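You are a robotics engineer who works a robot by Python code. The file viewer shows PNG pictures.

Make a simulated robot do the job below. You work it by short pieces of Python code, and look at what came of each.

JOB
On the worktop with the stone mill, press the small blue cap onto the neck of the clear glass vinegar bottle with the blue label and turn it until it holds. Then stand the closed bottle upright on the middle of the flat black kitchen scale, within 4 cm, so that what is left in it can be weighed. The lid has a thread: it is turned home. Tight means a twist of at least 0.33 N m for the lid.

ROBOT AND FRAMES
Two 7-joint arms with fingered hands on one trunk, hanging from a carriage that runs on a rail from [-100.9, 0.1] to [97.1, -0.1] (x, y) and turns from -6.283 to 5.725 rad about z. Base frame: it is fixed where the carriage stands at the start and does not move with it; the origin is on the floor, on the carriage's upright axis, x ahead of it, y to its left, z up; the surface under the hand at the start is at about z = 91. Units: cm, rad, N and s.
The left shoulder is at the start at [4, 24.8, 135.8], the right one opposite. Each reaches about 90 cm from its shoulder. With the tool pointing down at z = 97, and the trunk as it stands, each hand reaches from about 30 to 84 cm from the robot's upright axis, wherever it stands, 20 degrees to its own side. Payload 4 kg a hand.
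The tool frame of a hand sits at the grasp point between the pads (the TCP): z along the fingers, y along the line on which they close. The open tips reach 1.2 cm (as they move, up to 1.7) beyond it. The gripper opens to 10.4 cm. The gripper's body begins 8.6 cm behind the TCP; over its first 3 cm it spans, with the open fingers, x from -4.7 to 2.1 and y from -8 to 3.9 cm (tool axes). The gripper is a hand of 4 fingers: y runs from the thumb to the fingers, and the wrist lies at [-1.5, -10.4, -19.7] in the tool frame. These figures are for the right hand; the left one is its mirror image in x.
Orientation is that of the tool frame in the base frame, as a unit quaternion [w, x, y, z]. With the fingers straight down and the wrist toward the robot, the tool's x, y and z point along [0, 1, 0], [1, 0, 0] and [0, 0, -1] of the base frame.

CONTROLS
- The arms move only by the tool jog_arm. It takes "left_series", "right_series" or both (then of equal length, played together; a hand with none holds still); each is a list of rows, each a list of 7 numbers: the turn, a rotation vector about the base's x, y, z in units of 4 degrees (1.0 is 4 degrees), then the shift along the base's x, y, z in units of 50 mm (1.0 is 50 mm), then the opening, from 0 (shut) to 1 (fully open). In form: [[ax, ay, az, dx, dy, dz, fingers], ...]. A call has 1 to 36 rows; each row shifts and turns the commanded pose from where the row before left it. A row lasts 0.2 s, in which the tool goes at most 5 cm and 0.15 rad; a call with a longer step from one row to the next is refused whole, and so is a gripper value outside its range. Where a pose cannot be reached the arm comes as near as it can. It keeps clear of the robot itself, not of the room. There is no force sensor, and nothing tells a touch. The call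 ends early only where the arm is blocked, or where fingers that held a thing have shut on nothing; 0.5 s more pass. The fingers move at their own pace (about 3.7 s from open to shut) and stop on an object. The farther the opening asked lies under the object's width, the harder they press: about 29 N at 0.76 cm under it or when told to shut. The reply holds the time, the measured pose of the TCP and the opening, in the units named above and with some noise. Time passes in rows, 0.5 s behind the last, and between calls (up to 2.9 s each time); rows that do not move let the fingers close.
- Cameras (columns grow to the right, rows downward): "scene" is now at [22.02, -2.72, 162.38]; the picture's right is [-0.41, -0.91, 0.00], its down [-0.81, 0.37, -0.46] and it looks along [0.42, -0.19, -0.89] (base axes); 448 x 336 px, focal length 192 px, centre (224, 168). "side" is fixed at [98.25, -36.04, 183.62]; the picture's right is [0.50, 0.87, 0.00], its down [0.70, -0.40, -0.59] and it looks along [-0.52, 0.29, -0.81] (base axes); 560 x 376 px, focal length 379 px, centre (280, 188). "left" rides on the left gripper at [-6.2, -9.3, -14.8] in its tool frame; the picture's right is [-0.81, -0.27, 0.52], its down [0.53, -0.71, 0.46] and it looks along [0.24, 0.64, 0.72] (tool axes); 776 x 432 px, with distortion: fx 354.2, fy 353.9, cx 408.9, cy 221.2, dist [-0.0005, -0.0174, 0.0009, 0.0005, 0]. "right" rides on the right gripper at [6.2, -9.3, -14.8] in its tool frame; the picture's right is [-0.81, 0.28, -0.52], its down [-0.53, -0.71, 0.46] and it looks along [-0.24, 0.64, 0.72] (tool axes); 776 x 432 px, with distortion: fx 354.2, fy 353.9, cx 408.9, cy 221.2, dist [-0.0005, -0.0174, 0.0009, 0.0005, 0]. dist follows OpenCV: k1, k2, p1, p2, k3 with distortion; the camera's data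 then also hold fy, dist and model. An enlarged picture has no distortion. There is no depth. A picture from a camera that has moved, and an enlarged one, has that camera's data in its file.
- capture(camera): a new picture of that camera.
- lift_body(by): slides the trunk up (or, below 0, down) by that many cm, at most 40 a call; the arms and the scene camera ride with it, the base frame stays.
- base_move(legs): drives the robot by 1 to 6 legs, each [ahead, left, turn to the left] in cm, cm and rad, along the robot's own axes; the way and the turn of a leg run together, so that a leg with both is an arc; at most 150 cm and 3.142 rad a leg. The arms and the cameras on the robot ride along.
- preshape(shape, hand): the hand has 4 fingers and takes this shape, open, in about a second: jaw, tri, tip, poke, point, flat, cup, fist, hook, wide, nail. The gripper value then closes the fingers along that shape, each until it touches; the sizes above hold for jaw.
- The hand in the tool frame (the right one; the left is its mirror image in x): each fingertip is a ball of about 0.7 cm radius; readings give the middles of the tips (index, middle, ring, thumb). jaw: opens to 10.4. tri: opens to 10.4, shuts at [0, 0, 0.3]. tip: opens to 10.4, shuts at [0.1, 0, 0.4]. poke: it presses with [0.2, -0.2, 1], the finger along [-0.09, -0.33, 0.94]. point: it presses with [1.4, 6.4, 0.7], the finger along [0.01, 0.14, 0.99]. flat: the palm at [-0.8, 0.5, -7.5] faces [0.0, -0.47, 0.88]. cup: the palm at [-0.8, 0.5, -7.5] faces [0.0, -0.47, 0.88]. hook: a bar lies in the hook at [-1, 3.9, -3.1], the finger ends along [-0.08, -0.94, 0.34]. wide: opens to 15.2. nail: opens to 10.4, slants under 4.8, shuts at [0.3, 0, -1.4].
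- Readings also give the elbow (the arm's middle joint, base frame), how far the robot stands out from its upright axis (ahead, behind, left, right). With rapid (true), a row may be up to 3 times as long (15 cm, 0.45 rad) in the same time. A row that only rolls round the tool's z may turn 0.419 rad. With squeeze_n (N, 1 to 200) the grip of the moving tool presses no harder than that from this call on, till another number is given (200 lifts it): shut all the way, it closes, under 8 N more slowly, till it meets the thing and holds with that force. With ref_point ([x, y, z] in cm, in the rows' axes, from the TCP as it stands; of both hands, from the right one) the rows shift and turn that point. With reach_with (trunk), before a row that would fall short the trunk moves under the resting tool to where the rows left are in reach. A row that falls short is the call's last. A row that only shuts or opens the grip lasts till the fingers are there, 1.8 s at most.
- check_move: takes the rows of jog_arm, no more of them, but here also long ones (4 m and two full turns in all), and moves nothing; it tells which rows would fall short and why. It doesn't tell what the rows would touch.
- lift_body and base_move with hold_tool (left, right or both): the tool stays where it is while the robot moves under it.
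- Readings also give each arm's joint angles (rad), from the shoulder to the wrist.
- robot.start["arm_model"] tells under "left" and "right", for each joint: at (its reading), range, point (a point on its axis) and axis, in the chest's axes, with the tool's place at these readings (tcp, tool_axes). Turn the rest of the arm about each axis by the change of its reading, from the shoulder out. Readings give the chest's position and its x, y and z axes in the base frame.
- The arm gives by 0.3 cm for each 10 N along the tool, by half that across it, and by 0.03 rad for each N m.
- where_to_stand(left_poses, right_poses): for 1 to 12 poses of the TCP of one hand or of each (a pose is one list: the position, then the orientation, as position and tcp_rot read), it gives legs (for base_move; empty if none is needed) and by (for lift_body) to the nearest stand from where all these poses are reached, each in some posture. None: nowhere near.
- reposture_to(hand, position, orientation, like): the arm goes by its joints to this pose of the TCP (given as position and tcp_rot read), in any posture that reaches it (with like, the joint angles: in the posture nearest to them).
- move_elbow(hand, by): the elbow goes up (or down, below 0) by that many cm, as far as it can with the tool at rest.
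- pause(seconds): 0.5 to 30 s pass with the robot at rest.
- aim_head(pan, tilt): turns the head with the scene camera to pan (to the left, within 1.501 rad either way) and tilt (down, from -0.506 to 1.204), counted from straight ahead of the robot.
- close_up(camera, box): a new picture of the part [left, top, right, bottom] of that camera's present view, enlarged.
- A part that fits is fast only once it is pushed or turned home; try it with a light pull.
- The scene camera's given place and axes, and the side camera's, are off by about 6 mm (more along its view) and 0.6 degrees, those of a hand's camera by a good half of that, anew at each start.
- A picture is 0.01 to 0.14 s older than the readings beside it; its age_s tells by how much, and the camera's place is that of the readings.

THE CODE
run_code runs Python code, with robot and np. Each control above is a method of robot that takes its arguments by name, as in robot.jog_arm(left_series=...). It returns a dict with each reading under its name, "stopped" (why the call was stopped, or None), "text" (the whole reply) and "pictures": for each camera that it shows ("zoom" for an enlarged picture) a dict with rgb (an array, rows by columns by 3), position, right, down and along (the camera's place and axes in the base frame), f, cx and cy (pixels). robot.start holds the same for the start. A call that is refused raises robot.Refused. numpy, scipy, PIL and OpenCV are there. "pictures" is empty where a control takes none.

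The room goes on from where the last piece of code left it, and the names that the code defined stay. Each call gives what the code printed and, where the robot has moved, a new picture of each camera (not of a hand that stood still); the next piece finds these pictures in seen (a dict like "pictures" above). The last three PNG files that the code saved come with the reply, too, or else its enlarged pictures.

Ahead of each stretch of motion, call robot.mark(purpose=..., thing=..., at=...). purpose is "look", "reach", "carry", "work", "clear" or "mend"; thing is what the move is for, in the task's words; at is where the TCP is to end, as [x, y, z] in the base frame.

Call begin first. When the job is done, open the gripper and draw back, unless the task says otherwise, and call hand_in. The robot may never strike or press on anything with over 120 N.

Request:
begin()

```text
The code runs in /workdir/runs/start0.
time: 0.0
left_position: [63.07, 8.76, 136.41]
left_tcp_rot: [0.0, 0.707, 0.707, 0.0]
left_grip_width: 10.36
left_shape: jaw
left_fingertips: [[-0.59, 5.71, 0.37], [1.04, 5.91, 0.38], [2.83, 6.04, -0.03], [-0.03, -5.88, 0.19]]
left_joint angles: [1.443, 0.283, -0.789, 1.45, 0.738, -1.857, 0.735]
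left_elbow: [35.91, 31.98, 133.47]
right_position: [49.52, -40.5, 133.89]
right_tcp_rot: [0.0, 0.707, 0.707, 0.0]
right_grip_width: 10.34
right_shape: jaw
right_fingertips: [[0.57, 5.86, 0.25], [-1.12, 5.93, 0.34], [-2.86, 5.93, 0.01], [0.07, -5.91, 0.21]]
right_joint angles: [0.002, 1.915, 0.305, 1.955, 1.703, -1.134, 0.515]
right_elbow: [6.97, -55.39, 147.51]
trunk travel left (down, up): [-48.0, 28.3]
robot x, y, heading: [-0.28, 0.24, -0.002]
stands out: [70.6, 9.4, 39.8, 62.9]
chest position: [0.04, 0.07, 135.75]
chest axes: [[1.0, 0.0, 0.0], [0.0, 1.0, 0.0], [0.0, 0.0, 1.0]]
head pan, tilt: [-0.424, 1.096]
at 0 s; pictures: scene, right, left, side
```

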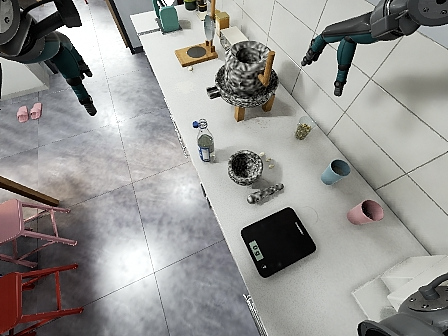

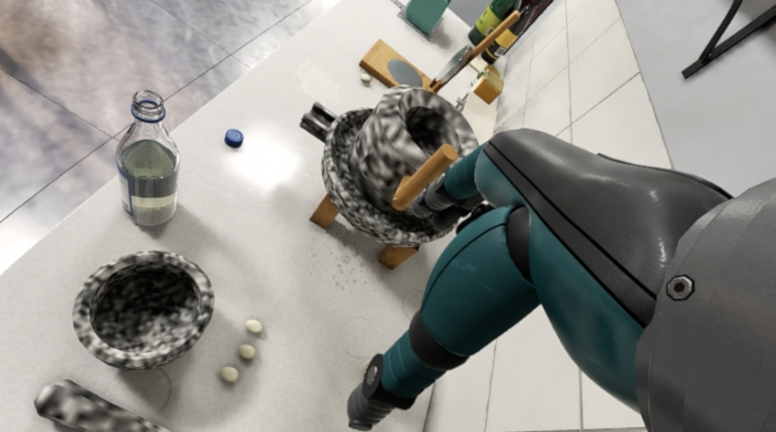

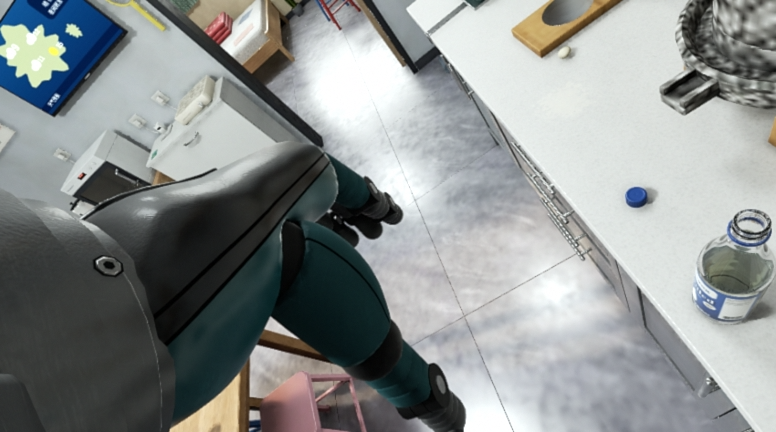

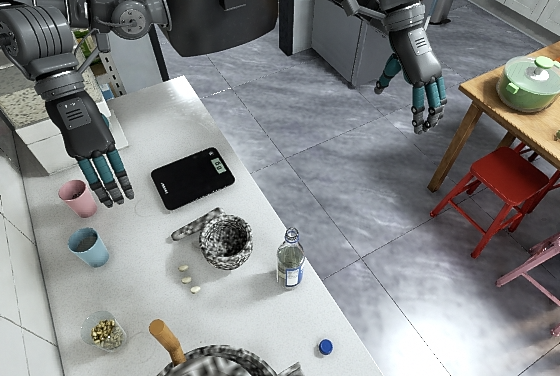

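```python
import json
s=robot.start
print(s.keys())
for k,v in s['pictures'].items():
    print(k,{kk:(vv if kk!='rgb' else vv.shape) for kk,vv in v.items()})
print(json.dumps(s['arm_model'],default=str))
print([m for m in dir(robot) if not m.startswith('_')])
from PIL import Image
Z={}
def zoom(cam,box,name):
    r=robot.close_up(camera=cam,box=box)
    p=r['pictures']['zoom']
    Z[name]=p
    Image.fromarray(p['rgb']).save(name+'.png')
    return p
p=zoom('side',[250,215,350,365],'side_b')
print({kk:(vv if kk!='rgb' else vv.shape) for kk,vv in p.items()})
p=zoom('right',[90,75,270,235],'right_b')
p=zoom('left',[610,170,776,335],'left_b')
```

```text
dict_keys(['stopped', 'text', 'time', 'left_position', 'left_tcp_rot', 'left_grip_width', 'left_shape', 'left_fingertips', 'left_joint angles', 'left_elbow', 'right_position', 'right_tcp_rot', 'right_grip_width', 'right_shape', 'right_fingertips', 'right_joint angles', 'right_elbow', 'trunk travel left (down, up)', 'robot x, y, heading', 'stands out', 'chest position', 'chest axes', 'head pan, tilt', 'pictures', 'arm_model'])
scene {'position': array([ 22.02,  -2.72, 162.38]), 'right': array([-0.4122, -0.9111,  0.    ]), 'down': array([-0.8102,  0.3665, -0.4575]), 'along': array([ 0.4168, -0.1886, -0.8892]), 'f': 191.7, 'cx': 224.0, 'cy': 168.0, 'age_s': 0.047, 'rgb': (336, 448, 3)}
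right {'position': array([ 40.32, -34.19, 148.81]), 'right': array([ 0.275 , -0.8104,  0.5173]), 'down': array([-0.7139, -0.5325, -0.4548]), 'along': array([ 0.6441, -0.2442, -0.7249]), 'f': 354.2, 'cx': 408.9, 'cy': 221.2, 'fy': 353.9, 'dist': array([-0.0005, -0.0174,  0.0009,  0.0005,  0.    ]), 'model': 'radial', 'age_s': 0.025, 'rgb': (432, 776, 3)}
left {'position': array([ 53.83,   2.6 , 151.25]), 'right': array([-0.2749, -0.8097, -0.5185]), 'down': array([-0.7126,  0.5337, -0.4555]), 'along': array([ 0.6456,  0.2442, -0.7236]), 'f': 354.2, 'cx': 408.9, 'cy': 221.2, 'fy': 353.9, 'dist': array([-0.0005, -0.0174,  0.0009,  0.0005,  0.    ]), 'model': 'radial', 'age_s': 0.034, 'rgb': (432, 776, 3)}
side {'position': array([ 98.25, -36.04, 183.62]), 'right': array([0.4956, 0.8685, 0.    ]), 'down': array([ 0.6994, -0.3991, -0.5929]), 'along': array([-0.515 ,  0.2939, -0.8053]), 'f': 379.0, 'cx': 280.0, 'cy': 188.0, 'age_s': 0.048, 'rgb': (376, 560, 3)}
{"left": {"at": [1.44304, 0.28257, -0.78924, 1.45019, 0.73758, -1.8572, 0.73513], "range": [[-1.15192, 2.96706], [-0.40143, 2.56563], [-2.56563, 2.56563], [0.03491, 2.51327], [-2.86234, 2.86234], [-2.00713, 2.00713], [-3.00197, 3.00197]], "point": [[4.0, 17.65, 0.0], [4.0, 24.83, 0.0], [13.27, 27.54, -1.19], [35.79, 31.78, -1.9], [43.07, 25.65, 4.83], [52.6, 10.27, 20.46], [55.91, 10.27, 16.07]], "axis": [[0.0, -1.0, 0.0], [0.1275, 0.0, 0.9918], [-0.9525, -0.2788, 0.1224], [0.1043, -0.6764, -0.7291], [-0.3987, 0.6432, -0.6538], [-0.5355, -0.742, -0.4034], [-0.6015, -0.0002, 0.7988]], "slides": [false, false, false, false, false, false, false], "tcp": [63.04, 8.78, 0.73], "tool_axes": [[-0.0004, 1.0, -0.0001], [1.0, 0.0004, -0.0003], [-0.0003, -0.0001, -1.0]]}, "right": {"at": [0.00105, 1.91463, 0.30473, 1.95442, 1.70362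, -1.13394, 0.51487], "range": [[-1.15192, 2.96706], [-0.40143, 2.56563], [-2.56563, 2.56563], [0.03491, 2.51327], [-2.86234, 2.86234], [-2.00713, 2.00713], [-3.00197, 3.00197]], "point": [[4.0, -17.65, 0.0], [4.0, -24.83, 0.0], [4.0, -33.99, 3.28], [6.92, -55.06, 11.81], [17.97, -52.61, 14.64], [39.11, -41.95, 17.9], [42.42, -41.95, 13.51]], "axis": [[0.0, -1.0, 0.0], [-1.0, 0.0, -0.001], [-0.0003, -0.9415, 0.3371], [-0.3009, 0.3216, 0.8978], [0.8845, 0.4462, 0.1366], [0.3933, -0.8704, 0.2961], [0.6017, 0.0002, -0.7987]], "slides": [false, false, false, false, false, false, false], "tcp": [49.55, -40.45, -1.82], "tool_axes": [[0.0, 1.0, 0.0002], [1.0, 0.0, -0.0002], [-0.0002, 0.0002, -1.0]]}}
['Refused', 'start']
{'position': array([ 98.25, -36.04, 183.62]), 'right': array([0.4956, 0.8685, 0.    ]), 'down': array([ 0.6994, -0.3991, -0.5929]), 'along': array([-0.515 ,  0.2939, -0.8053]), 'f': 950.0, 'cx': 229.9, 'cy': -67.7, 'age_s': 0.048, 'rgb': (376, 560, 3)}
at 0 s; pictures: side_b.png, right_b.png, left_b.png
```

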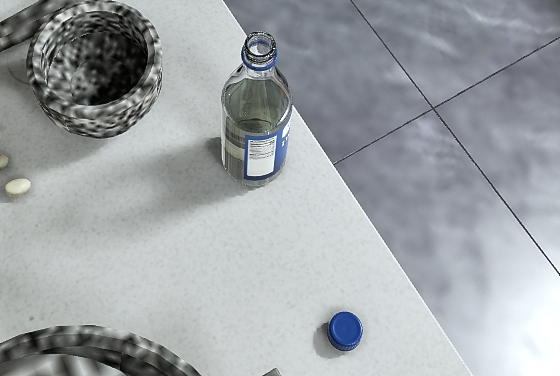

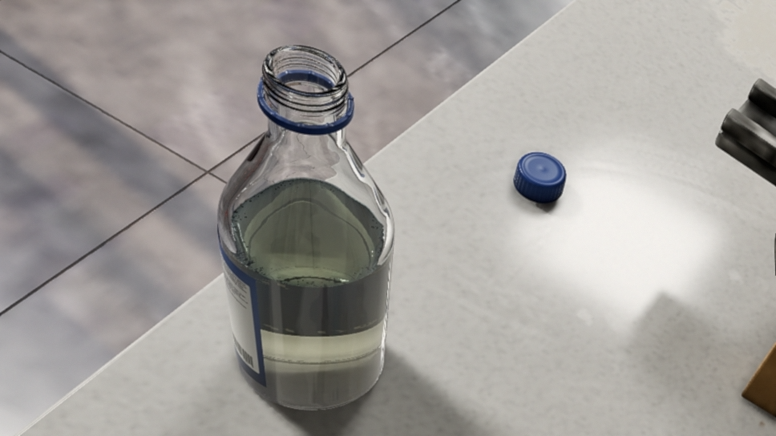

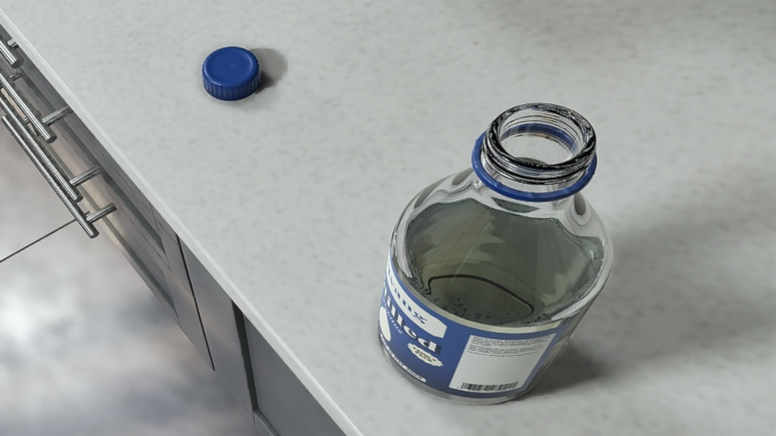

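```python
import cv2
def ray(p,u,v):
    if 'dist' in p:
        K=np.array([[p['f'],0,p['cx']],[0,p['fy'],p['cy']],[0,0,1]])
        x,y=cv2.undistortPoints(np.array([[[u,v]]],float),K,np.array(p['dist']))[0,0]
    else:
        x,y=(u-p['cx'])/p['f'],(v-p['cy'])/p['f']
    d=np.array(p['along'])+x*np.array(p['right'])+y*np.array(p['down'])
    return np.array(p['position'],float),d/np.linalg.norm(d)
def tri(obs):
    A=np.zeros((3,3));b=np.zeros(3);R=[]
    for p,u,v in obs:
        o,d=ray(p,u,v);M=np.eye(3)-np.outer(d,d);A+=M;b+=M@o;R.append((o,M))
    X=np.linalg.solve(A,b)
    return X,[round(float(np.linalg.norm(M@(X-o))),2) for o,M in R]
def onz(p,u,v,z):
    o,d=ray(p,u,v);return o+d*(z-o[2])/d[2]
def proj(p,X):
    X=np.atleast_2d(X)-np.array(p['position'])
    z=X@np.array(p['along']);x=X@np.array(p['right'])/z;y=X@np.array(p['down'])/z
    if 'dist' in p:
        k1,k2,p1,p2,k3=p['dist'];r2=x*x+y*y;c=1+k1*r2+k2*r2*r2
        x,y=x*c+2*p1*x*y+p2*(r2+2*x*x),y*c+p1*(r2+2*y*y)+2*p2*x*y
    return np.stack([p['cx']+p['f']*x,p['cy']+p.get('fy',p['f'])*y],-1)
np.set_printoptions(precision=3,suppress=True)
print('cap top',tri([(Z['side_b'],345,326),(Z['right_b'],541,168),(Z['left_b'],231,65)]))
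print('mouth',tri([(Z['side_b'],260,44),(Z['right_b'],305,70),(Z['left_b'],541,134)]))
zoom('left',[712,200,776,260],'left_n');zoom('right',[118,80,178,140],'right_n');zoom('side',[260,215,322,277],'side_n')
```

```text
cap top (array([ 84.008, -15.755,  92.834]), [0.1, 0.23, 0.23])
mouth (array([ 65.246, -14.238, 114.123]), [0.11, 0.2, 0.17])
at 0 s; pictures: left_n.png, right_n.png, side_n.png
```

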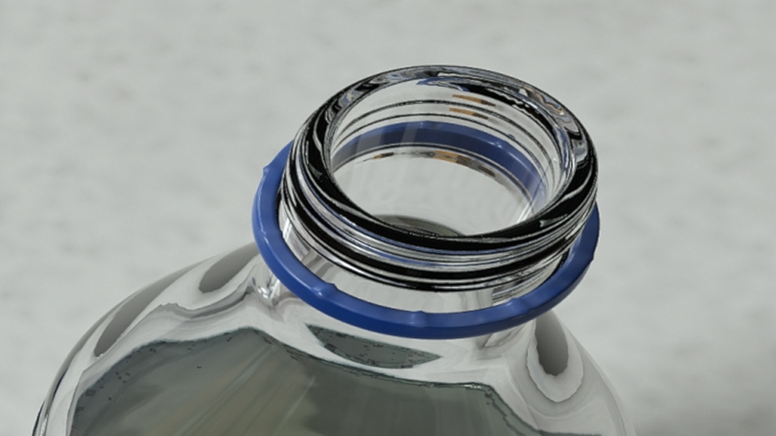

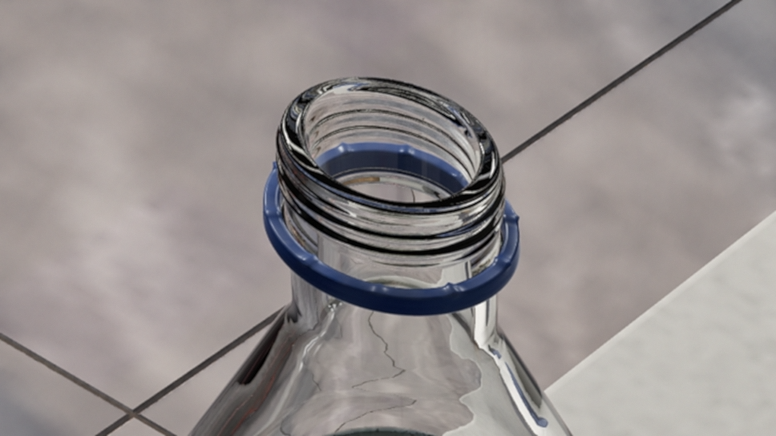

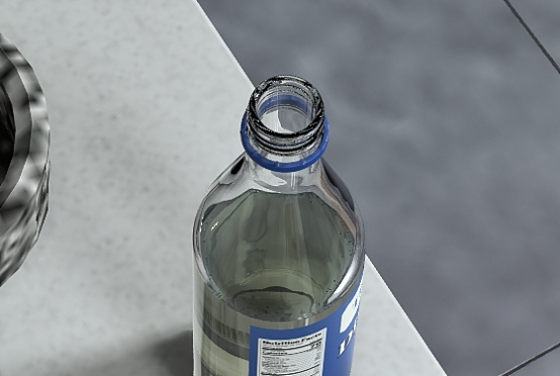

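```python
zoom('left',[606,167,666,227],'left_c');zoom('right',[203,108,263,168],'right_c');zoom('side',[140,135,260,255],'side_s')
```

```text
at 0 s; pictures: left_c.png, right_c.png, side_s.png
```

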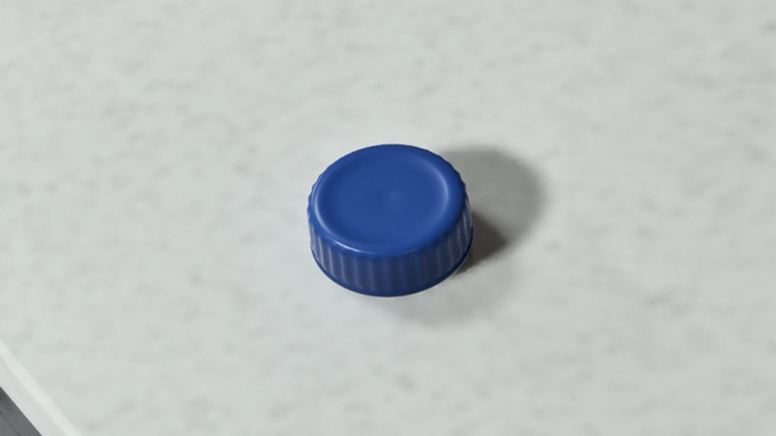

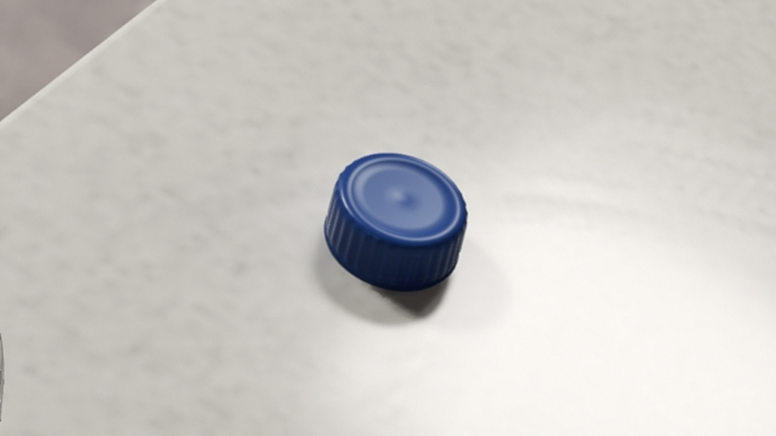

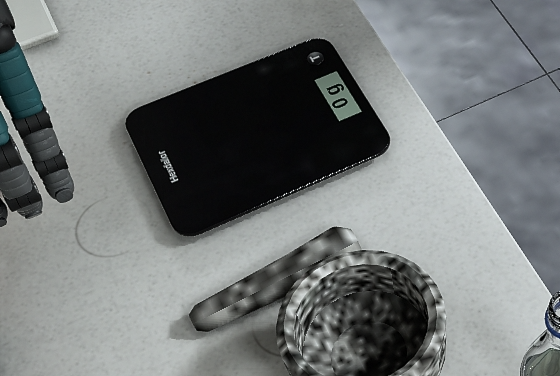

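```python
zoom('scene',[225,190,335,290],'scene_s');zoom('scene',[170,110,245,170],'scene_b');zoom('scene',[160,20,330,200],'scene_m')
```

```text
at 0 s; pictures: scene_s.png, scene_b.png, scene_m.png
```

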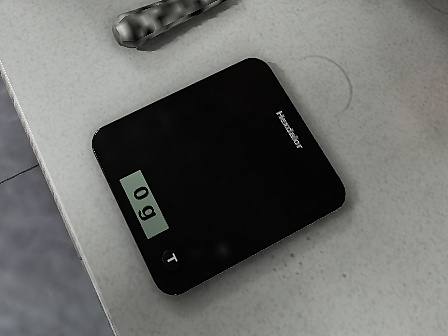

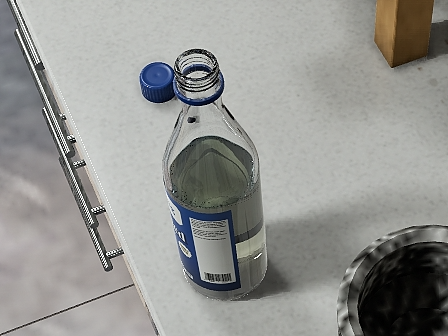

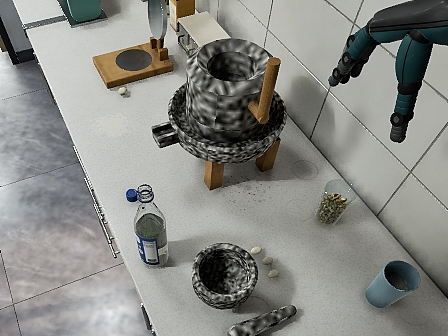

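```python
S=robot.start['pictures']
capT,e=tri([(Z['left_c'],387,197),(Z['right_c'],402,198),(Z['side_b'],345,326),(Z['scene_b'],158,76)]);print(capT,e)
print(tri([(Z['left_c'],387,197),(Z['right_c'],402,198)]))
mouth,e=tri([(Z['left_n'],447,152),(Z['right_n'],390,140),(Z['side_n'],287,106),(Z['scene_b'],196,66)]);print(mouth,e)
print(tri([(Z['left_n'],447,152),(Z['right_n'],390,140)]))
print('T',tri([(Z['side_s'],316,59),(Z['scene_s'],171,259)]))
print('disp',tri([(Z['side_s'],315,81),(Z['scene_s'],168,229)]),tri([(Z['side_s'],361,111),(Z['scene_s'],120,179)]))
print('logo',tri([(Z['side_s'],168,166),(Z['scene_s'],289,130)]))
for a,b in [((119,110),(352,203)),((325,34),(166,301)),((396,148),(88,133)),((180,241),(259,52))]:
    print('corner',tri([(Z['side_s'],*a),(Z['scene_s'],*b)]))
print('mortar',tri([(S['side'],226,238),(S['scene'],245,165),(S['right'],143,308)]))
print('spout',tri([(S['left'],671,100),(S['right'],309,113),(Z['scene_m'],154,134)]))
print('mill handle top',tri([(S['right'],449,152),(Z['scene_m'],273,61),(S['side'],157,326)]))
print('garlic',tri([(S['right'],254,326),(S['side'],195,290),(Z['scene_m'],256,250)]))
print('garlic2',tri([(S['right'],366,77),(S['left'],564,52),(Z['scene_m'],123,90)]))
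from PIL import ImageDraw
def circ(c,r,n=60):
    t=np.linspace(0,2*np.pi,n);return np.array(c)+np.stack([r*np.cos(t),r*np.sin(t),0*t],-1)
def overlay(p,curves,name=None,sc=1):
    im=Image.fromarray(p['rgb']);im=im.resize((im.width*sc,im.height*sc));d=ImageDraw.Draw(im)
    for c in curves:
        q=proj(p,c)*sc;d.line([tuple(x) for x in q],fill=(255,0,0),width=1)
    if name: im.save(name)
    return im
def montage(ims,name,cols=2):
    w=max(i.width for i in ims);h=max(i.height for i in ims);rows=(len(ims)+cols-1)//cols
    M=Image.new('RGB',(w*cols,h*rows))
    for k,i in enumerate(ims):M.paste(i,((k%cols)*w,(k//cols)*h))
    M.save(name)
ims=[]
for n,uv in [('left_c',(387,197)),('right_c',(402,198))]:
    c=onz(Z[n],*uv,92.7);print(c);ims.append(overlay(Z[n],[circ(c,1.6),circ(c-[0,0,1.6],1.72)]))
for n,uv in [('left_n',(447,152)),('right_n',(390,140))]:
    c=onz(Z[n],*uv,114.1);print(c);ims.append(overlay(Z[n],[circ(c,1.4),circ(c-[0,0,1.7],1.72)]))
for n,uv in [('left_b',(541,134)),('right_b',(305,70))]:
    c=onz(Z[n],*uv,114.1);print(c);ims.append(overlay(Z[n],[circ(c,1.4),circ(c-[0,0,23],3.5),circ(c-[0,0,10],3.5)]))
montage(ims,'ov.png')
```

```text
[ 83.928 -15.631  91.642] [0.48, 1.03, 0.13, 1.39]
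(array([ 84.123, -15.726,  92.692]), [0.25, 0.25])
[ 64.977 -14.089 113.373] [0.46, 0.84, 0.21, 1.19]
(array([ 65.356, -14.22 , 114.005]), [0.17, 0.17])
T (array([ 16.413, -14.785,  91.424]), [0.07, 0.07])
disp (array([ 18.817, -15.952,  91.054]), [0.11, 0.11]) (array([ 24.969, -13.657,  91.392]), [0.06, 0.06])
logo (array([ 21.817, -32.594,  91.099]), [0.19, 0.19])
corner (array([ 13.079, -34.37 ,  91.33 ]), [0.36, 0.36])
corner (array([ 13.51 , -12.556,  91.284]), [0.03, 0.03])
corner (array([ 30.526, -12.645,  90.978]), [0.05, 0.05])
corner (array([ 30.398, -34.54 ,  90.815]), [0.18, 0.18])
mortar (array([ 50.564, -24.432,  97.848]), [0.28, 0.41, 0.53])
spout (array([ 88.824, -24.901, 102.56 ]), [0.27, 0.77, 0.93])
mill handle top (array([ 73.793, -43.656, 123.937]), [0.97, 1.02, 0.22])
garlic (array([ 56.165, -36.661,  90.111]), [0.98, 0.37, 0.8])
garlic2 (array([124.305, -27.442,  91.216]), [1.29, 0.37, 1.66])
[ 83.859 -15.601  92.7  ]
[ 84.411 -15.77   92.7  ]
[ 65.163 -14.087 114.1  ]
[ 65.481 -14.293 114.1  ]
[ 65.185 -14.074 114.1  ]
[ 65.433 -14.332 114.1  ]
at 0 s; pictures: ov.png
```

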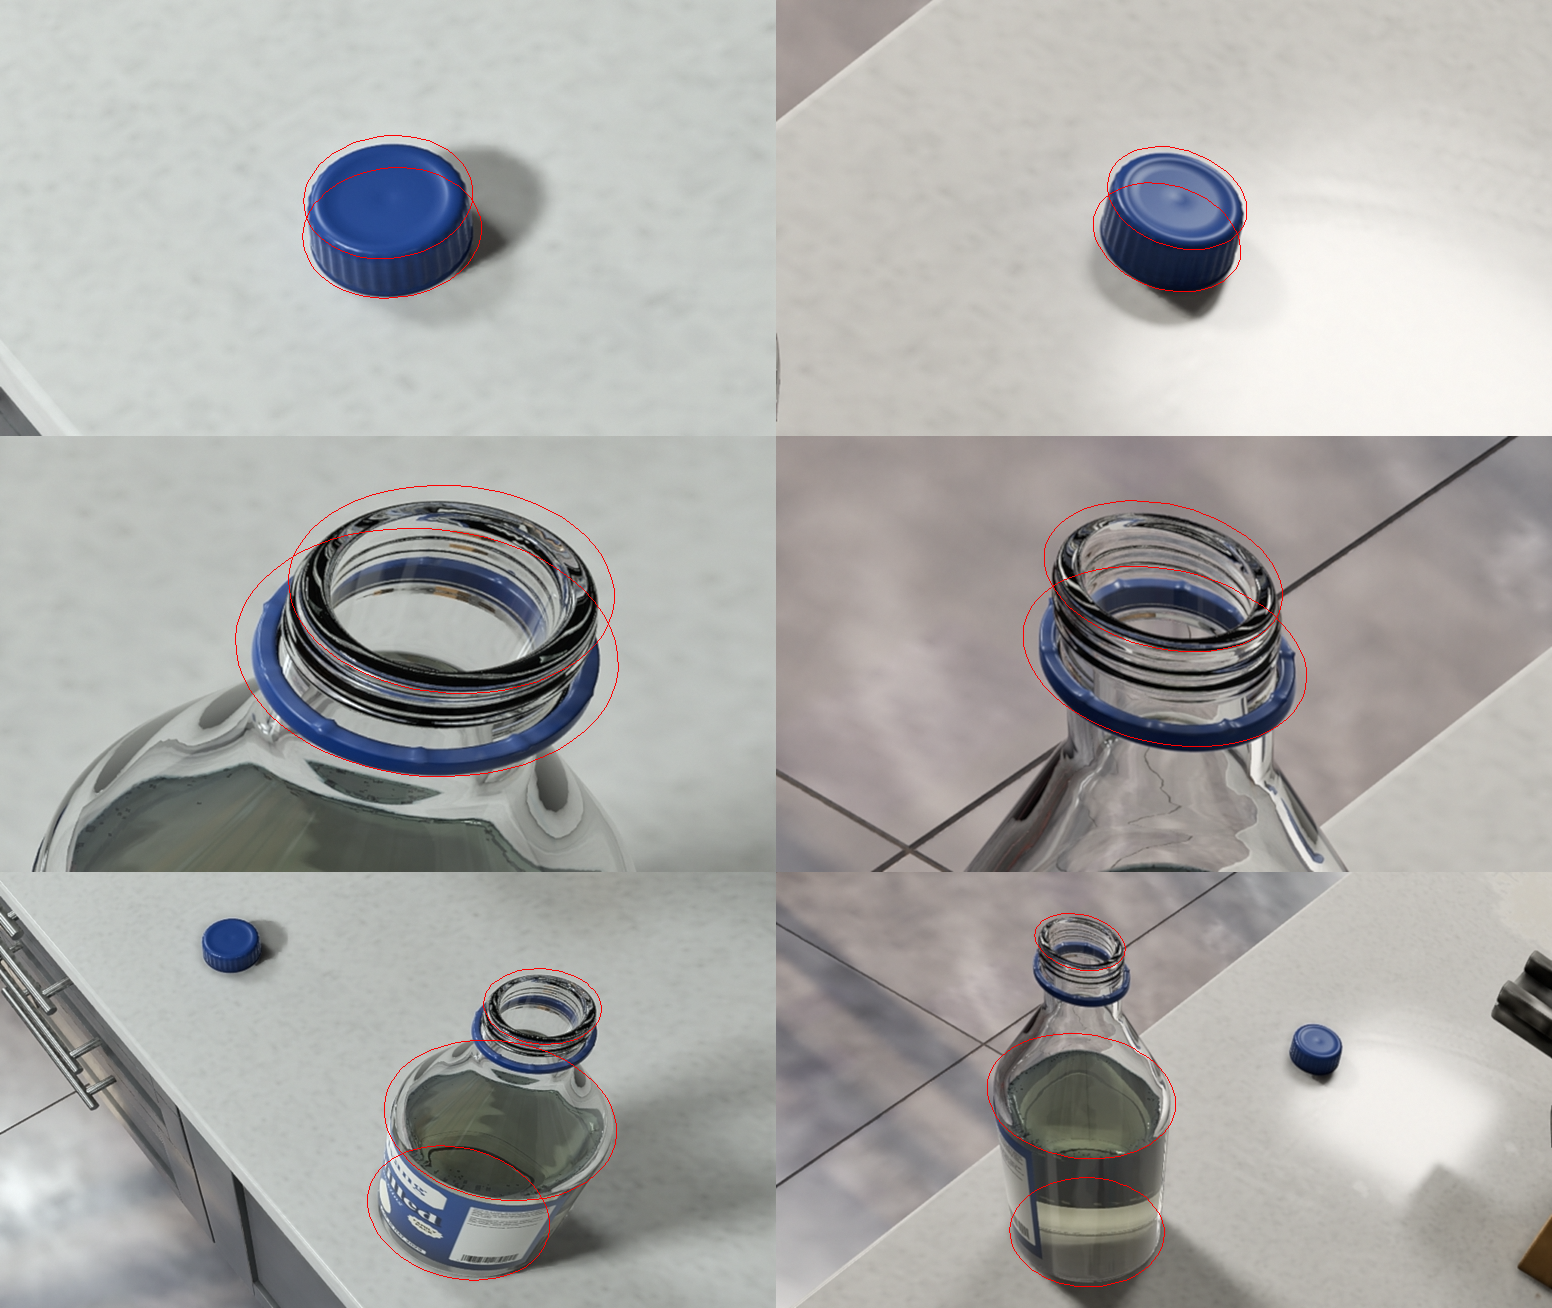

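```python
from scipy.spatial.transform import Rotation as Rot, Slerp
from scipy.optimize import least_squares
def q2R(q): return Rot.from_quat([q[1],q[2],q[3],q[0]])
def R2q(R): q=R.as_quat();return [float(q[3]),float(q[0]),float(q[1]),float(q[2])]
Rdown=Rot.from_matrix(np.array([[0,1,0],[1,0,0],[0,0,-1]]).T)
def Rz(d): return Rot.from_euler('z',d,degrees=True)
def down(psi): return Rz(psi)*Rdown
def row(p0,R0,p1,R1,g):
    return [*map(float,np.degrees((R1*R0.inv()).as_rotvec())/4),*map(float,(np.array(p1)-np.array(p0))/5),float(g)]
# worktop edge and wall
for n,p,uv in [('edgeL',Z['left_b'],(0,15)),('edgeL',Z['left_b'],(345,430)),('edgeR',Z['right_b'],(575,0)),('edgeR',Z['right_b'],(22,435)),('edgeS',S['side'],(184,76)),('edgeS',S['side'],(378,375)),('wallS',S['side'],(60,375)),('wallS',S['side'],(25,185)),('wallR',S['right'],(427,425)),('pink',S['side'],(85,210)),('blue',S['side'],(98,259)),('whitebox',S['side'],(48,174)),('whitebox',S['side'],(131,149))]:
    print(n,onz(p,*uv,91))
st=robot.start
p0=np.array(st['left_position']);R0=q2R(st['left_tcp_rot'])
T=np.array([45,-10,104.]);rows=[row(p0,R0,T,down(60),0.3)]+[[0,0,-15/4,0,0,0,0.3]]*24
r=robot.check_move(left_series=rows);print(r)
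```

```text
edgeL [97.869 -7.327 91.   ]
edgeL [63.543 -7.183 91.   ]
edgeR [101.883  -7.746  91.   ]
edgeR [55.206 -7.977 91.   ]
edgeS [-26.287  -7.839  91.   ]
edgeS [94.727 -8.912 91.   ]
wallS [ 59.645 -70.39   91.   ]
wallS [ -0.545 -69.276  91.   ]
wallR [ 55.173 -69.838  91.   ]
pink [ 17.798 -55.466  91.   ]
blue [ 35.386 -56.045  91.   ]
whitebox [ -1.56  -62.405  91.   ]
whitebox [  0.961 -36.846  91.   ]
{'stopped': None, 'text': 'left hand would fall short: row 22, 23, 24, 25 (row 22: joint 6, 7 at its end (1 is at the shoulder); short by 0.1 cm and 0.227 rad; another posture of the arm reaches the last pose; with reach_with the robot looks for a place from which the rows are in reach)\nleft fingertips at the last pose, as now bent (base frame): [[48.4, -5.3, 103.8], [47.0, -4.3, 103.7], [45.5, -3.4, 104.1], [42.0, -15.1, 103.9]]', 'left hand would fall short': 'row 22, 23, 24, 25 (row 22: joint 6, 7 at its end (1 is at the shoulder); short by 0.1 cm and 0.227 rad; another posture of the arm reaches the last pose; with reach_with the robot looks for a place from which the rows are in reach)', 'left fingertips at the last pose, as now bent (base frame)': [[48.4, -5.3, 103.8], [47.0, -4.3, 103.7], [45.5, -3.4, 104.1], [42.0, -15.1, 103.9]], 'pictures': {}}
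at 0 s; pictures: scene, side
```

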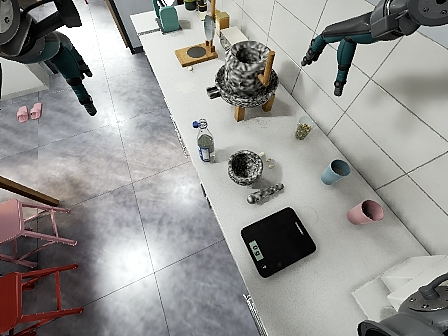

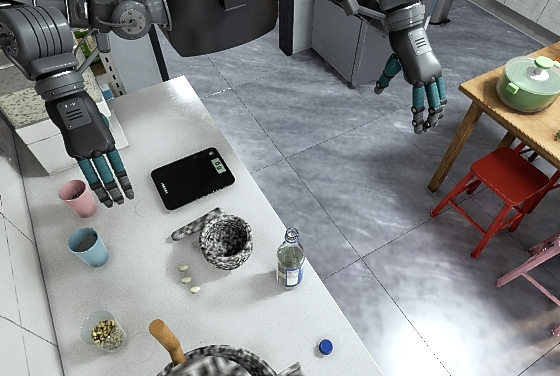

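```python
import re
def rel(P,R,bx,hd,h):
    Q=Rz(-hd);return Q.apply(np.array(P)-[bx,0,h]),Q*R
def twist_check(hand,bx,hd,h,psi0,n=26):
    p0=np.array(st[hand+'_position']);R0=q2R(st[hand+'_tcp_rot'])
    T,R=rel([65.3,-14.2,116],down(psi0),bx,hd,h)
    tot=psi0-hd
    rows=[[0,0,tot/2/4,*((T-p0)/10),0.3]]*2+[[0,0,-15/4,0,0,0,0.3]]*n
    rows=[[float(x) for x in r] for r in rows]
    r=robot.check_move(**{hand+'_series':rows})
    return r['text'].split('\n')[0][:190]
for hand,psis in [('left',[30,60,90,120]),('right',[120,180,210,240,270])]:
  for bx,hd,h in [(22,0,0),(22,-15,0),(22,-15,10)]:
    for psi in psis:
        print(hand,bx,hd,h,psi,twist_check(hand,bx,hd,h,psi))
```

```text
left 22 0 0 30 left hand would fall short: row 19, 20, 21, 22, 23, 24, 25, 26, 27, 28 (row 19: joint 2, 6 at its end (1 is at the shoulder); short by 0.2 cm and 0.279 rad; another posture of the arm reache
left 22 0 0 60 left hand would fall short: row 21, 22, 23, 24, 25, 26, 27, 28 (row 21: joint 2, 6 at its end (1 is at the shoulder); short by 0.1 cm and 0.279 rad; another posture of the arm reaches the la
left 22 0 0 90 left hand would fall short: row 23, 24, 25, 26, 27, 28 (row 23: joint 2, 6 at its end (1 is at the shoulder); short by 0.2 cm and 0.279 rad; another posture of the arm reaches the last pose;
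left 22 0 0 120 left hand would fall short: row 2, 3, 4, 25, 26, 27, 28 (row 2: joint 2, 6, 7 at its end (1 is at the shoulder); short by 4.5 cm and 0.262 rad; no clear posture reaches the last pose from he
left 22 -15 0 30 left hand would fall short: row 22, 23, 24, 25, 26, 27, 28 (row 22: joint 6, 7 at its end (1 is at the shoulder); short by 0.2 cm and 0.14 rad; another posture of the arm reaches the last po
left 22 -15 0 60 left hand would fall short: row 24, 25, 26, 27, 28 (row 24: joint 6, 7 at its end (1 is at the shoulder); short by 0.1 cm and 0.14 rad; another posture of the arm reaches the last pose; with
left 22 -15 0 90 left hand would fall short: row 26, 27, 28 (row 26: joint 6, 7 at its end (1 is at the shoulder); short by 0.1 cm and 0.14 rad; another posture of the arm reaches the last pose; with reach_w
left 22 -15 0 120 left hand would fall short: row 2, 3, 28 (row 2: joint 2, 3, 7 at its end (1 is at the shoulder); short by 1.8 cm and 0.157 rad; another posture of the arm reaches the last pose; with reach_
left 22 -15 10 30 left hand would fall short: row 22, 23, 24, 25, 26, 27, 28 (row 22: joint 6, 7 at its end (1 is at the shoulder); short by 0.1 cm and 0.122 rad; another posture of the arm reaches the last p
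left 22 -15 10 60 every row is in reach
left 22 -15 10 90 every row is in reach
left 22 -15 10 120 left hand would fall short: row 2, 3 (row 2: joint 2, 3, 7 at its end (1 is at the shoulder); short by 3.7 cm and 0.227 rad; another posture of the arm reaches the last pose; with reach_with
right 22 0 0 120 right hand would fall short: row 14, 15, 16, 17, 18, 19, 20, 21, 22, 23, 24, 25, 26, 27, 28 (row 14: joint 1, 2 at its end (1 is at the shoulder); short by 0.1 cm and 0.122 rad; another post
right 22 0 0 180 right hand would fall short: row 2, 3, 18, 19, 20, 21, 22, 23, 24, 25, 26, 27, 28 (row 2: joint 1, 2 at its end (1 is at the shoulder); short by 1.5 cm and 0.14 rad; another posture of the a
right 22 0 0 210 right hand would fall short: row 2, 3, 4, 5, 20, 21, 22, 23, 24, 25, 26, 27, 28 (row 2: joint 1, 2 at its end (1 is at the shoulder); short by 4.1 cm and 0.454 rad; another posture of the ar
right 22 0 0 240 right hand would fall short: row 2, 3, 4, 5, 6, 7, 22, 23, 24, 25, 26, 27, 28 (row 2: joint 1, 2 at its end (1 is at the shoulder); short by 5.9 cm and 0.75 rad; another posture of the arm r
right 22 0 0 270 right hand would fall short: row 2, 3, 4, 5, 6, 7, 8, 9, 24, 25, 26, 27, 28 (row 2: joint 1, 2 at its end (1 is at the shoulder); short by 7.2 cm and 1.03 rad; another posture of the arm rea
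right 22 -15 0 120 right hand would fall short: row 2, 3, 4, 11, 12, 13, 14, 15, 16, 17, 18, 19, 20, 21, 22, 23, 24, 25, 26, 27, 28 (row 2: joint 1, 2 at its end (1 is at the shoulder); short by 4.0 cm and 0.2
right 22 -15 0 180 right hand would fall short: row 2, 3, 4, 5, 6, 7, 8, 15, 16, 17, 18, 19, 20, 21, 22, 23, 24, 25, 26, 27, 28 (row 2: joint 1, 2 at its end (1 is at the shoulder); short by 10.5 cm and 0.855 
right 22 -15 0 210 right hand would fall short: row 2, 3, 4, 5, 6, 7, 8, 9, 10, 17, 18, 19, 20, 21, 22, 23, 24, 25, 26, 27, 28 (row 2: joint 1, 2 at its end (1 is at the shoulder); short by 12.9 cm and 1.187 r
right 22 -15 0 240 right hand would fall short: row 2, 3, 4, 5, 6, 7, 8, 9, 10, 11, 12, 19, 20, 21, 22, 23, 24, 25, 26, 27, 28 (row 2: joint 1, 2 at its end (1 is at the shoulder); short by 15.0 cm and 1.571 r
right 22 -15 0 270 right hand would fall short: row 2, 3, 4, 5, 6, 7, 8, 9, 10, 11, 12, 13, 14, 21, 22, 23, 24, 25, 26, 27, 28 (row 2: joint 1, 2 at its end (1 is at the shoulder); short by 16.7 cm and 1.955 r
right 22 -15 10 120 right hand would fall short: row 2, 3, 4, 5, 6, 7, 8, 9, 10, 11, 12, 13, 14, 15, 16, 17, 18, 19, 20, 21, 22, 23, 24, 25, 26, 27, 28 (row 2: joint 1, 2 at its end (1 is at the shoulder); shor
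right 22 -15 10 180 right hand would fall short: row 2, 3, 4, 5, 6, 7, 8, 9, 10, 11, 12, 13, 14, 15, 16, 17, 18, 19, 20, 21, 22, 23, 24, 25, 26, 27, 28 (row 2: joint 1, 2 at its end (1 is at the shoulder); shor
right 22 -15 10 210 right hand would fall short: row 2, 3, 4, 5, 6, 7, 8, 9, 10, 11, 12, 13, 14, 15, 16, 17, 18, 19, 20, 21, 22, 23, 24, 25, 26, 27, 28 (row 2: joint 1, 2 at its end (1 is at the shoulder); shor
right 22 -15 10 240 right hand would fall short: row 2, 3, 4, 5, 6, 7, 8, 9, 10, 11, 12, 13, 14, 15, 16, 17, 18, 19, 20, 21, 22, 23, 24, 25, 26, 27, 28 (row 2: joint 1, 2 at its end (1 is at the shoulder); shor
right 22 -15 10 270 right hand would fall short: row 2, 3, 4, 5, 6, 7, 8, 9, 10, 11, 12, 13, 14, 15, 16, 17, 18, 19, 20, 21, 22, 23, 24, 25, 26, 27, 28 (row 2: joint 1, 2 at its end (1 is at the shoulder); shor
at 0 s; pictures: scene, side
```

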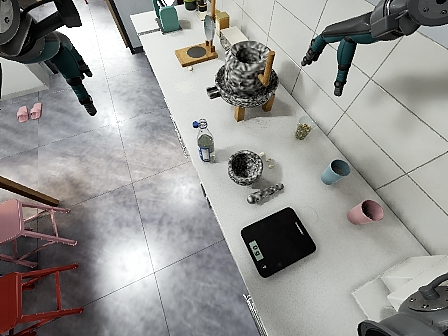

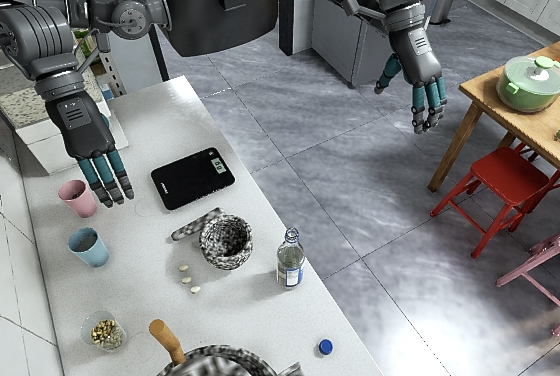

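```python
def side_R(phi,th):
    phi,th=np.radians([phi,th]);z=np.array([np.cos(phi)*np.cos(th),np.sin(phi)*np.cos(th),-np.sin(th)]);y=np.array([np.sin(phi),-np.cos(phi),0]);return Rot.from_matrix(np.stack([np.cross(y,z),y,z],1))
def chk(hand,poses,bx,hd,h):
    p=np.array(st[hand+'_position']);R=q2R(st[hand+'_tcp_rot']);rows=[]
    for P,Q in poses:
        P,Q=rel(P,Q,bx,hd,h);rows.append(row(p,R,P,Q,1));p,R=P,Q
    return robot.check_move(**{hand+'_series':rows})['text'].split('\n')[0][:200]
for bx,hd,h in [(22,-15,10),(25,-15,10),(25,-20,10),(28,-20,12),(25,-20,0),(28,-15,6)]:
    print(bx,hd,h)
    print('  L cap',chk('left',[([84,-15.7,105],down(-45)),([84,-15.7,92.8],down(-45))],bx,hd,h))
    print('  R bot',chk('right',[([55,-20,110],side_R(25,15)),([65.3,-14.2,102],side_R(25,15))],bx,hd,h))
    print('  tw',twist_check('left',bx,hd,h,90,34))
o,d=ray(S['right'],688,72);print('bracket',o+d*(-69.5-o[1])/d[1])
print('mortar',tri([(S['side'],226,238),(S['right'],143,308)]))
ims=[]
for n,uv in [('left_b',(541,134)),('right_b',(305,70))]:
    c=onz(Z[n],*uv,114.1);ims.append(overlay(Z[n],[circ(c-[0,0,22.8],3.2),circ(c-[0,0,10],3.3),circ(c-[0,0,8],3.1),circ(c-[0,0,4],1.35)]))
montage(ims,'ov.png')
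zoom('side',[0,0,290,195],'side_back');
```

```text
22 -15 10
  L cap every row is in reach
  R bot right hand would fall short: row 1, 2 (row 1: joint 4 at its end (1 is at the shoulder); short by 28.3 cm and 0.925 rad; another posture of the arm reaches the last pose; with reach_with the robot loo
  tw every row is in reach
25 -15 10
  L cap every row is in reach
  R bot right hand would fall short: row 1, 2 (row 1: joint 4 at its end (1 is at the shoulder); short by 29.8 cm and 0.96 rad; another posture of the arm reaches the last pose; with reach_with the robot look
  tw every row is in reach
25 -20 10
  L cap every row is in reach
  R bot right hand would fall short: row 1, 2 (row 1: joint 4 at its end (1 is at the shoulder); short by 30.1 cm and 0.908 rad; another posture of the arm reaches the last pose; with reach_with the robot loo
  tw left hand would fall short: row 27, 28, 29, 30, 31, 32, 33, 34, 35, 36 (row 27: joint 6, 7 at its end (1 is at the shoulder); short by 0.2 cm and 0.157 rad; another posture of the arm reache
28 -20 12
  L cap every row is in reach
  R bot right hand would fall short: row 1, 2 (row 1: joint 4 at its end (1 is at the shoulder); short by 32.3 cm and 0.96 rad; another posture of the arm reaches the last pose; with reach_with the robot look
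  tw left hand would fall short: row 2 (row 2: joint 2, 7 at its end (1 is at the shoulder); short by 1.1 cm and 0.052 rad; another posture of the arm reaches the last pose; with reach_with the r
25 -20 0
  L cap every row is in reach
  R bot right hand would fall short: row 1, 2 (row 1: joint 4 at its end (1 is at the shoulder); short by 25.8 cm and 0.908 rad; another posture of the arm reaches the last pose; with reach_with the robot loo
  tw left hand would fall short: row 27, 28, 29, 30, 31, 32, 33, 34, 35, 36 (row 27: joint 6, 7 at its end (1 is at the shoulder); short by 0.2 cm and 0.175 rad; another posture of the arm reache
28 -15 6
  L cap every row is in reach
  R bot right hand would fall short: row 1, 2 (row 1: joint 4 at its end (1 is at the shoulder); short by 29.1 cm and 0.995 rad; another posture of the arm reaches the last pose; with reach_with the robot loo
  tw left hand would fall short: row 2 (row 2: the arm would meet the robot's body; short by 0.4 cm and 0.017 rad; another posture of the arm reaches the last pose; with reach_with the robot look
bracket [102.59  -69.5   142.515]
mortar (array([ 50.896, -24.644,  98.853]), [0.12, 0.12])
at 0 s; pictures: scene, side, ov.png, side_back.png
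```

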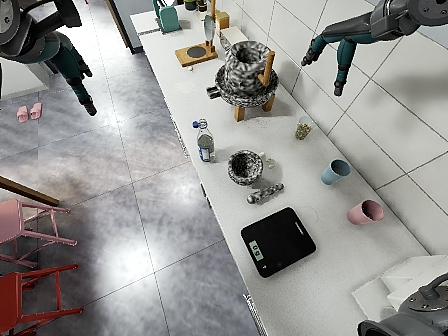

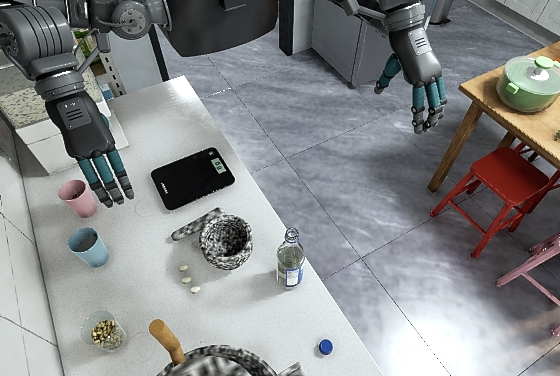

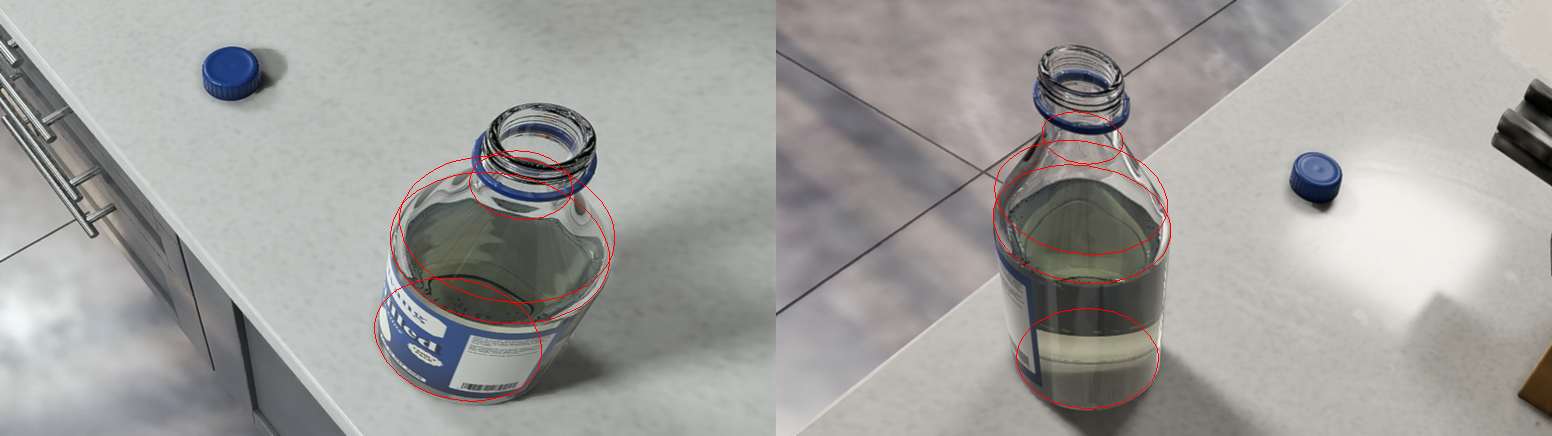

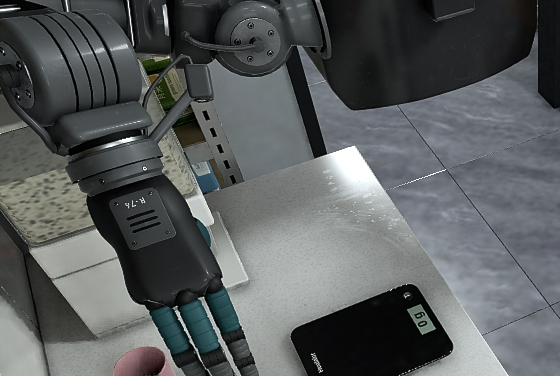

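```python
AM=robot.start['arm_model']
def fk(hand,q):
    m=AM[hand];R=np.eye(3);t=np.zeros(3);pts=[]
    for i in range(7):
        p=np.array(m['point'][i]);a=np.array(m['axis'][i]);a=a/np.linalg.norm(a)
        pts.append(R@p+t)
        Ri=Rot.from_rotvec(a*(q[i]-m['at'][i])).as_matrix()
        t=R@(p-Ri@p)+t;R=R@Ri
    return R@np.array(m['tcp'])+t,Rot.from_matrix(R@np.array(m['tool_axes']).T),np.array(pts)
def ik(hand,P,R,q0,w=0.3):
    P=np.array(P)-[0,0,135.75];lo,hi=np.array(AM[hand]['range']).T;q0=np.clip(q0,lo+1e-3,hi-1e-3)
    def f(q):
        p,r,_=fk(hand,q);return np.r_[p-P,30*(r*R.inv()).as_rotvec(),w*(q-q0)]
    s=least_squares(f,q0,bounds=(lo,hi),max_nfev=40);return s.x,np.linalg.norm(s.fun[:6])
def world(p,bx,hd,h): return Rz(hd).apply(p)+[bx,0,135.75+h]
def track(hand,q,poses,stand,n=6,show=True):
    for P,Q in poses:
        p,R,_=fk(hand,q);p=p+[0,0,135.75];P2,Q2=rel(P,Q,*stand);sl=Slerp([0,1],Rot.concatenate([R,Q2]));em=0
        for t in np.linspace(0,1,n+1)[1:]:
            q,e=ik(hand,p+(P2-p)*t,sl(t),q);em=max(e,em)
        pts=fk(hand,q)[2]
        if show:print(np.round(q,2),round(em,2),'elb',np.round(world(pts[3],*stand)),'wr',np.round(world(pts[5],*stand)))
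    return q
for stand in [(22,-15,10),(20,-15,5)]:
    print(stand)
    q=track('left',np.array(st['left_joint angles']),[([84,-15.7,105],down(-45)),([84,-15.7,92.8],down(-45)),([78,-15,121],down(0)),([65.3,-14.2,116],down(75))],stand)
    for psi in range(50,-301,-25):
        print(psi,end=' ');q=track('left',q,[([65.3,-14.2,116],down(psi))],stand,2)
    print('right')
    q=track('right',np.array(st['right_joint angles']),[([55,-20,110],side_R(25,15))],(0,0,0))
    q=track('right',q,[([55,-20,110],side_R(25,15)),([65.3,-14.2,102],side_R(25,15))],stand)
```

```text
(22, -15, 10)
[ 0.87  0.27 -1.06  1.25  0.65 -0.97  0.33] 0.0 elb [ 58.  22. 126.] wr [ 78.  -7. 125.]
[ 0.8   0.13 -1.11  0.88  0.64 -0.67  0.23] 0.0 elb [ 56.  18. 124.] wr [ 78.  -7. 113.]
[ 0.9   0.13 -0.92  1.63  0.19 -1.81  1.12] 0.0 elb [ 58.  18. 127.] wr [ 68. -14. 141.]
[ 0.2  -0.4  -0.59  1.64 -0.93 -2.01  1.74] 9.97 elb [ 37.   7. 118.] wr [ 58. -18. 130.]
50 [ 0.23 -0.4  -0.65  1.68 -0.93 -2.01  1.38] 4.01 elb [ 37.   7. 118.] wr [ 57. -19. 133.]
25 [ 0.26 -0.34 -0.71  1.78 -0.8  -1.98  1.05] 0.0 elb [ 39.   8. 117.] wr [ 55. -17. 136.]
0 [ 0.24 -0.21 -0.72  1.94 -0.55 -1.83  0.74] 0.0 elb [ 39.  12. 116.] wr [ 55. -13. 136.]
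-25 [ 0.24 -0.1  -0.67  2.03 -0.23 -1.7   0.42] 0.0 elb [ 41.  15. 115.] wr [ 56.  -8. 136.]
-50 [ 0.28 -0.01 -0.59  2.04  0.14 -1.63  0.07] 0.0 elb [ 43.  18. 115.] wr [ 60.  -5. 136.]
-75 [ 0.36  0.05 -0.53  1.97  0.5  -1.63 -0.3 ] 0.0 elb [ 46.  19. 116.] wr [ 64.  -4. 136.]
-100 [ 0.47  0.06 -0.51  1.82  0.8  -1.7  -0.67] 0.0 elb [ 49.  19. 118.] wr [ 69.  -4. 136.]
-125 [ 0.59  0.05 -0.54  1.63  1.02 -1.83 -1.02] 0.0 elb [ 52.  18. 120.] wr [ 73.  -6. 136.]
-150 [ 0.72  0.01 -0.61  1.43  1.15 -1.99 -1.37] 0.0 elb [ 55.  15. 123.] wr [ 75. -10. 136.]
-175 [ 0.95  0.06 -0.91  1.25  1.43 -2.01 -1.7 ] 0.0 elb [ 59.  15. 128.] wr [ 76. -15. 136.]
-200 [ 1.19  0.04 -1.27  1.12  1.66 -2.01 -2.08] 0.0 elb [ 61.  14. 135.] wr [ 75. -19. 136.]
-225 [ 1.38 -0.02 -1.58  1.09  1.78 -2.01 -2.48] 0.0 elb [ 62.  11. 139.] wr [ 72. -23. 136.]
-250 [ 1.48 -0.06 -1.74  1.16  1.73 -2.01 -2.84] 0.0 elb [ 62.  10. 142.] wr [ 67. -25. 136.]
-275 [ 1.52 -0.02 -1.78  1.43  1.57 -1.99 -3.  ] 3.21 elb [ 63.  11. 143.] wr [ 60. -23. 136.]
-300 [ 1.81 -0.08 -2.07  1.77  1.57 -1.67 -3.  ] 9.1 elb [ 61.  10. 152.] wr [ 51. -19. 134.]
right
[-0.13  0.36 -0.37  2.18 -0.7  -0.92  2.36] 0.01 elb [  3. -35. 105.] wr [ 33. -19. 114.]
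[-0.63  0.44 -0.54  2.23 -1.35 -0.65  2.85] 0.0 elb [  1. -33. 120.] wr [ 33. -19. 114.]
[-0.29  0.17 -0.65  1.75 -1.47 -0.63  2.96] 0.0 elb [ 12. -27. 114.] wr [ 43. -13. 106.]
(20, -15, 5)
[ 0.94  0.27 -1.02  1.25  0.71 -1.05  0.29] 0.0 elb [ 58.  22. 123.] wr [ 78.  -7. 125.]
[ 0.84  0.16 -1.07  0.96  0.67 -0.77  0.2 ] 0.0 elb [ 55.  19. 120.] wr [ 78.  -7. 113.]
[ 1.02  0.12 -0.9   1.57  0.28 -1.85  1.1 ] 0.0 elb [ 58.  17. 125.] wr [ 68. -14. 141.]
[ 1.64 -0.03 -1.78  1.37  1.55 -2.01  2.93] 0.01 elb [ 60.  11. 142.] wr [ 61. -24. 136.]
50 [ 1.7   0.04 -1.83  1.57  1.4  -1.88  2.63] 0.0 elb [ 61.  13. 144.] wr [ 57. -21. 136.]
25 [ 1.76  0.13 -1.88  1.77  1.24 -1.7   2.33] 0.0 elb [ 62.  16. 146.] wr [ 55. -17. 136.]
0 [ 1.81  0.25 -1.92  1.93  1.08 -1.47  2.02] 0.0 elb [ 62.  20. 147.] wr [ 55. -13. 136.]
-25 [ 1.84  0.38 -1.96  2.02  0.98 -1.18  1.66] 0.0 elb [ 62.  24. 148.] wr [ 56.  -8. 136.]
-50 [ 1.86  0.49 -2.    2.03  1.04 -0.85  1.2 ] 0.0 elb [ 62.  28. 148.] wr [ 60.  -5. 136.]
-75 [ 1.84  0.55 -2.    1.94  1.4  -0.62  0.46] 0.01 elb [ 62.  30. 147.] wr [ 64.  -4. 136.]
-100 [ 1.65  0.57 -1.8   1.79  1.84 -0.76 -0.39] 0.01 elb [ 62.  30. 142.] wr [ 69.  -4. 136.]
-125 [ 1.54  0.49 -1.66  1.59  2.07 -1.05 -0.98] 0.0 elb [ 63.  27. 139.] wr [ 73.  -6. 136.]
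-150 [ 1.5   0.35 -1.61  1.38  2.16 -1.36 -1.41] 0.0 elb [ 63.  23. 138.] wr [ 75. -10. 136.]
-175 [ 1.51  0.2  -1.61  1.2   2.16 -1.64 -1.79] 0.0 elb [ 62.  18. 139.] wr [ 76. -15. 136.]
-200 [ 1.53  0.06 -1.65  1.07  2.1  -1.86 -2.16] 0.0 elb [ 61.  13. 139.] wr [ 75. -19. 136.]
-225 [ 1.56 -0.03 -1.71  1.04  1.98 -2.   -2.54] 0.0 elb [ 60.  11. 140.] wr [ 72. -23. 136.]
-250 [ 1.63 -0.08 -1.81  1.12  1.88 -2.01 -2.91] 0.0 elb [ 60.   9. 142.] wr [ 67. -25. 136.]
-275 [ 1.63  0.   -1.77  1.45  1.65 -2.01 -3.  ] 4.36 elb [ 61.  12. 142.] wr [ 59. -23. 136.]
-300 [ 1.81 -0.01 -1.95  1.79  1.57 -1.8  -3.  ] 10.74 elb [ 60.  12. 147.] wr [ 50. -19. 134.]
right
[-0.13  0.36 -0.37  2.18 -0.7  -0.92  2.36] 0.01 elb [  3. -35. 105.] wr [ 33. -19. 114.]
[-0.57  0.43 -0.55  2.35 -1.12 -0.71  2.6 ] 0.0 elb [  1. -33. 114.] wr [ 33. -19. 114.]
[-0.26  0.16 -0.64  1.87 -1.26 -0.65  2.71] 0.0 elb [ 11. -27. 109.] wr [ 43. -13. 106.]
at 0 s; pictures: none, as the robot has not moved
```

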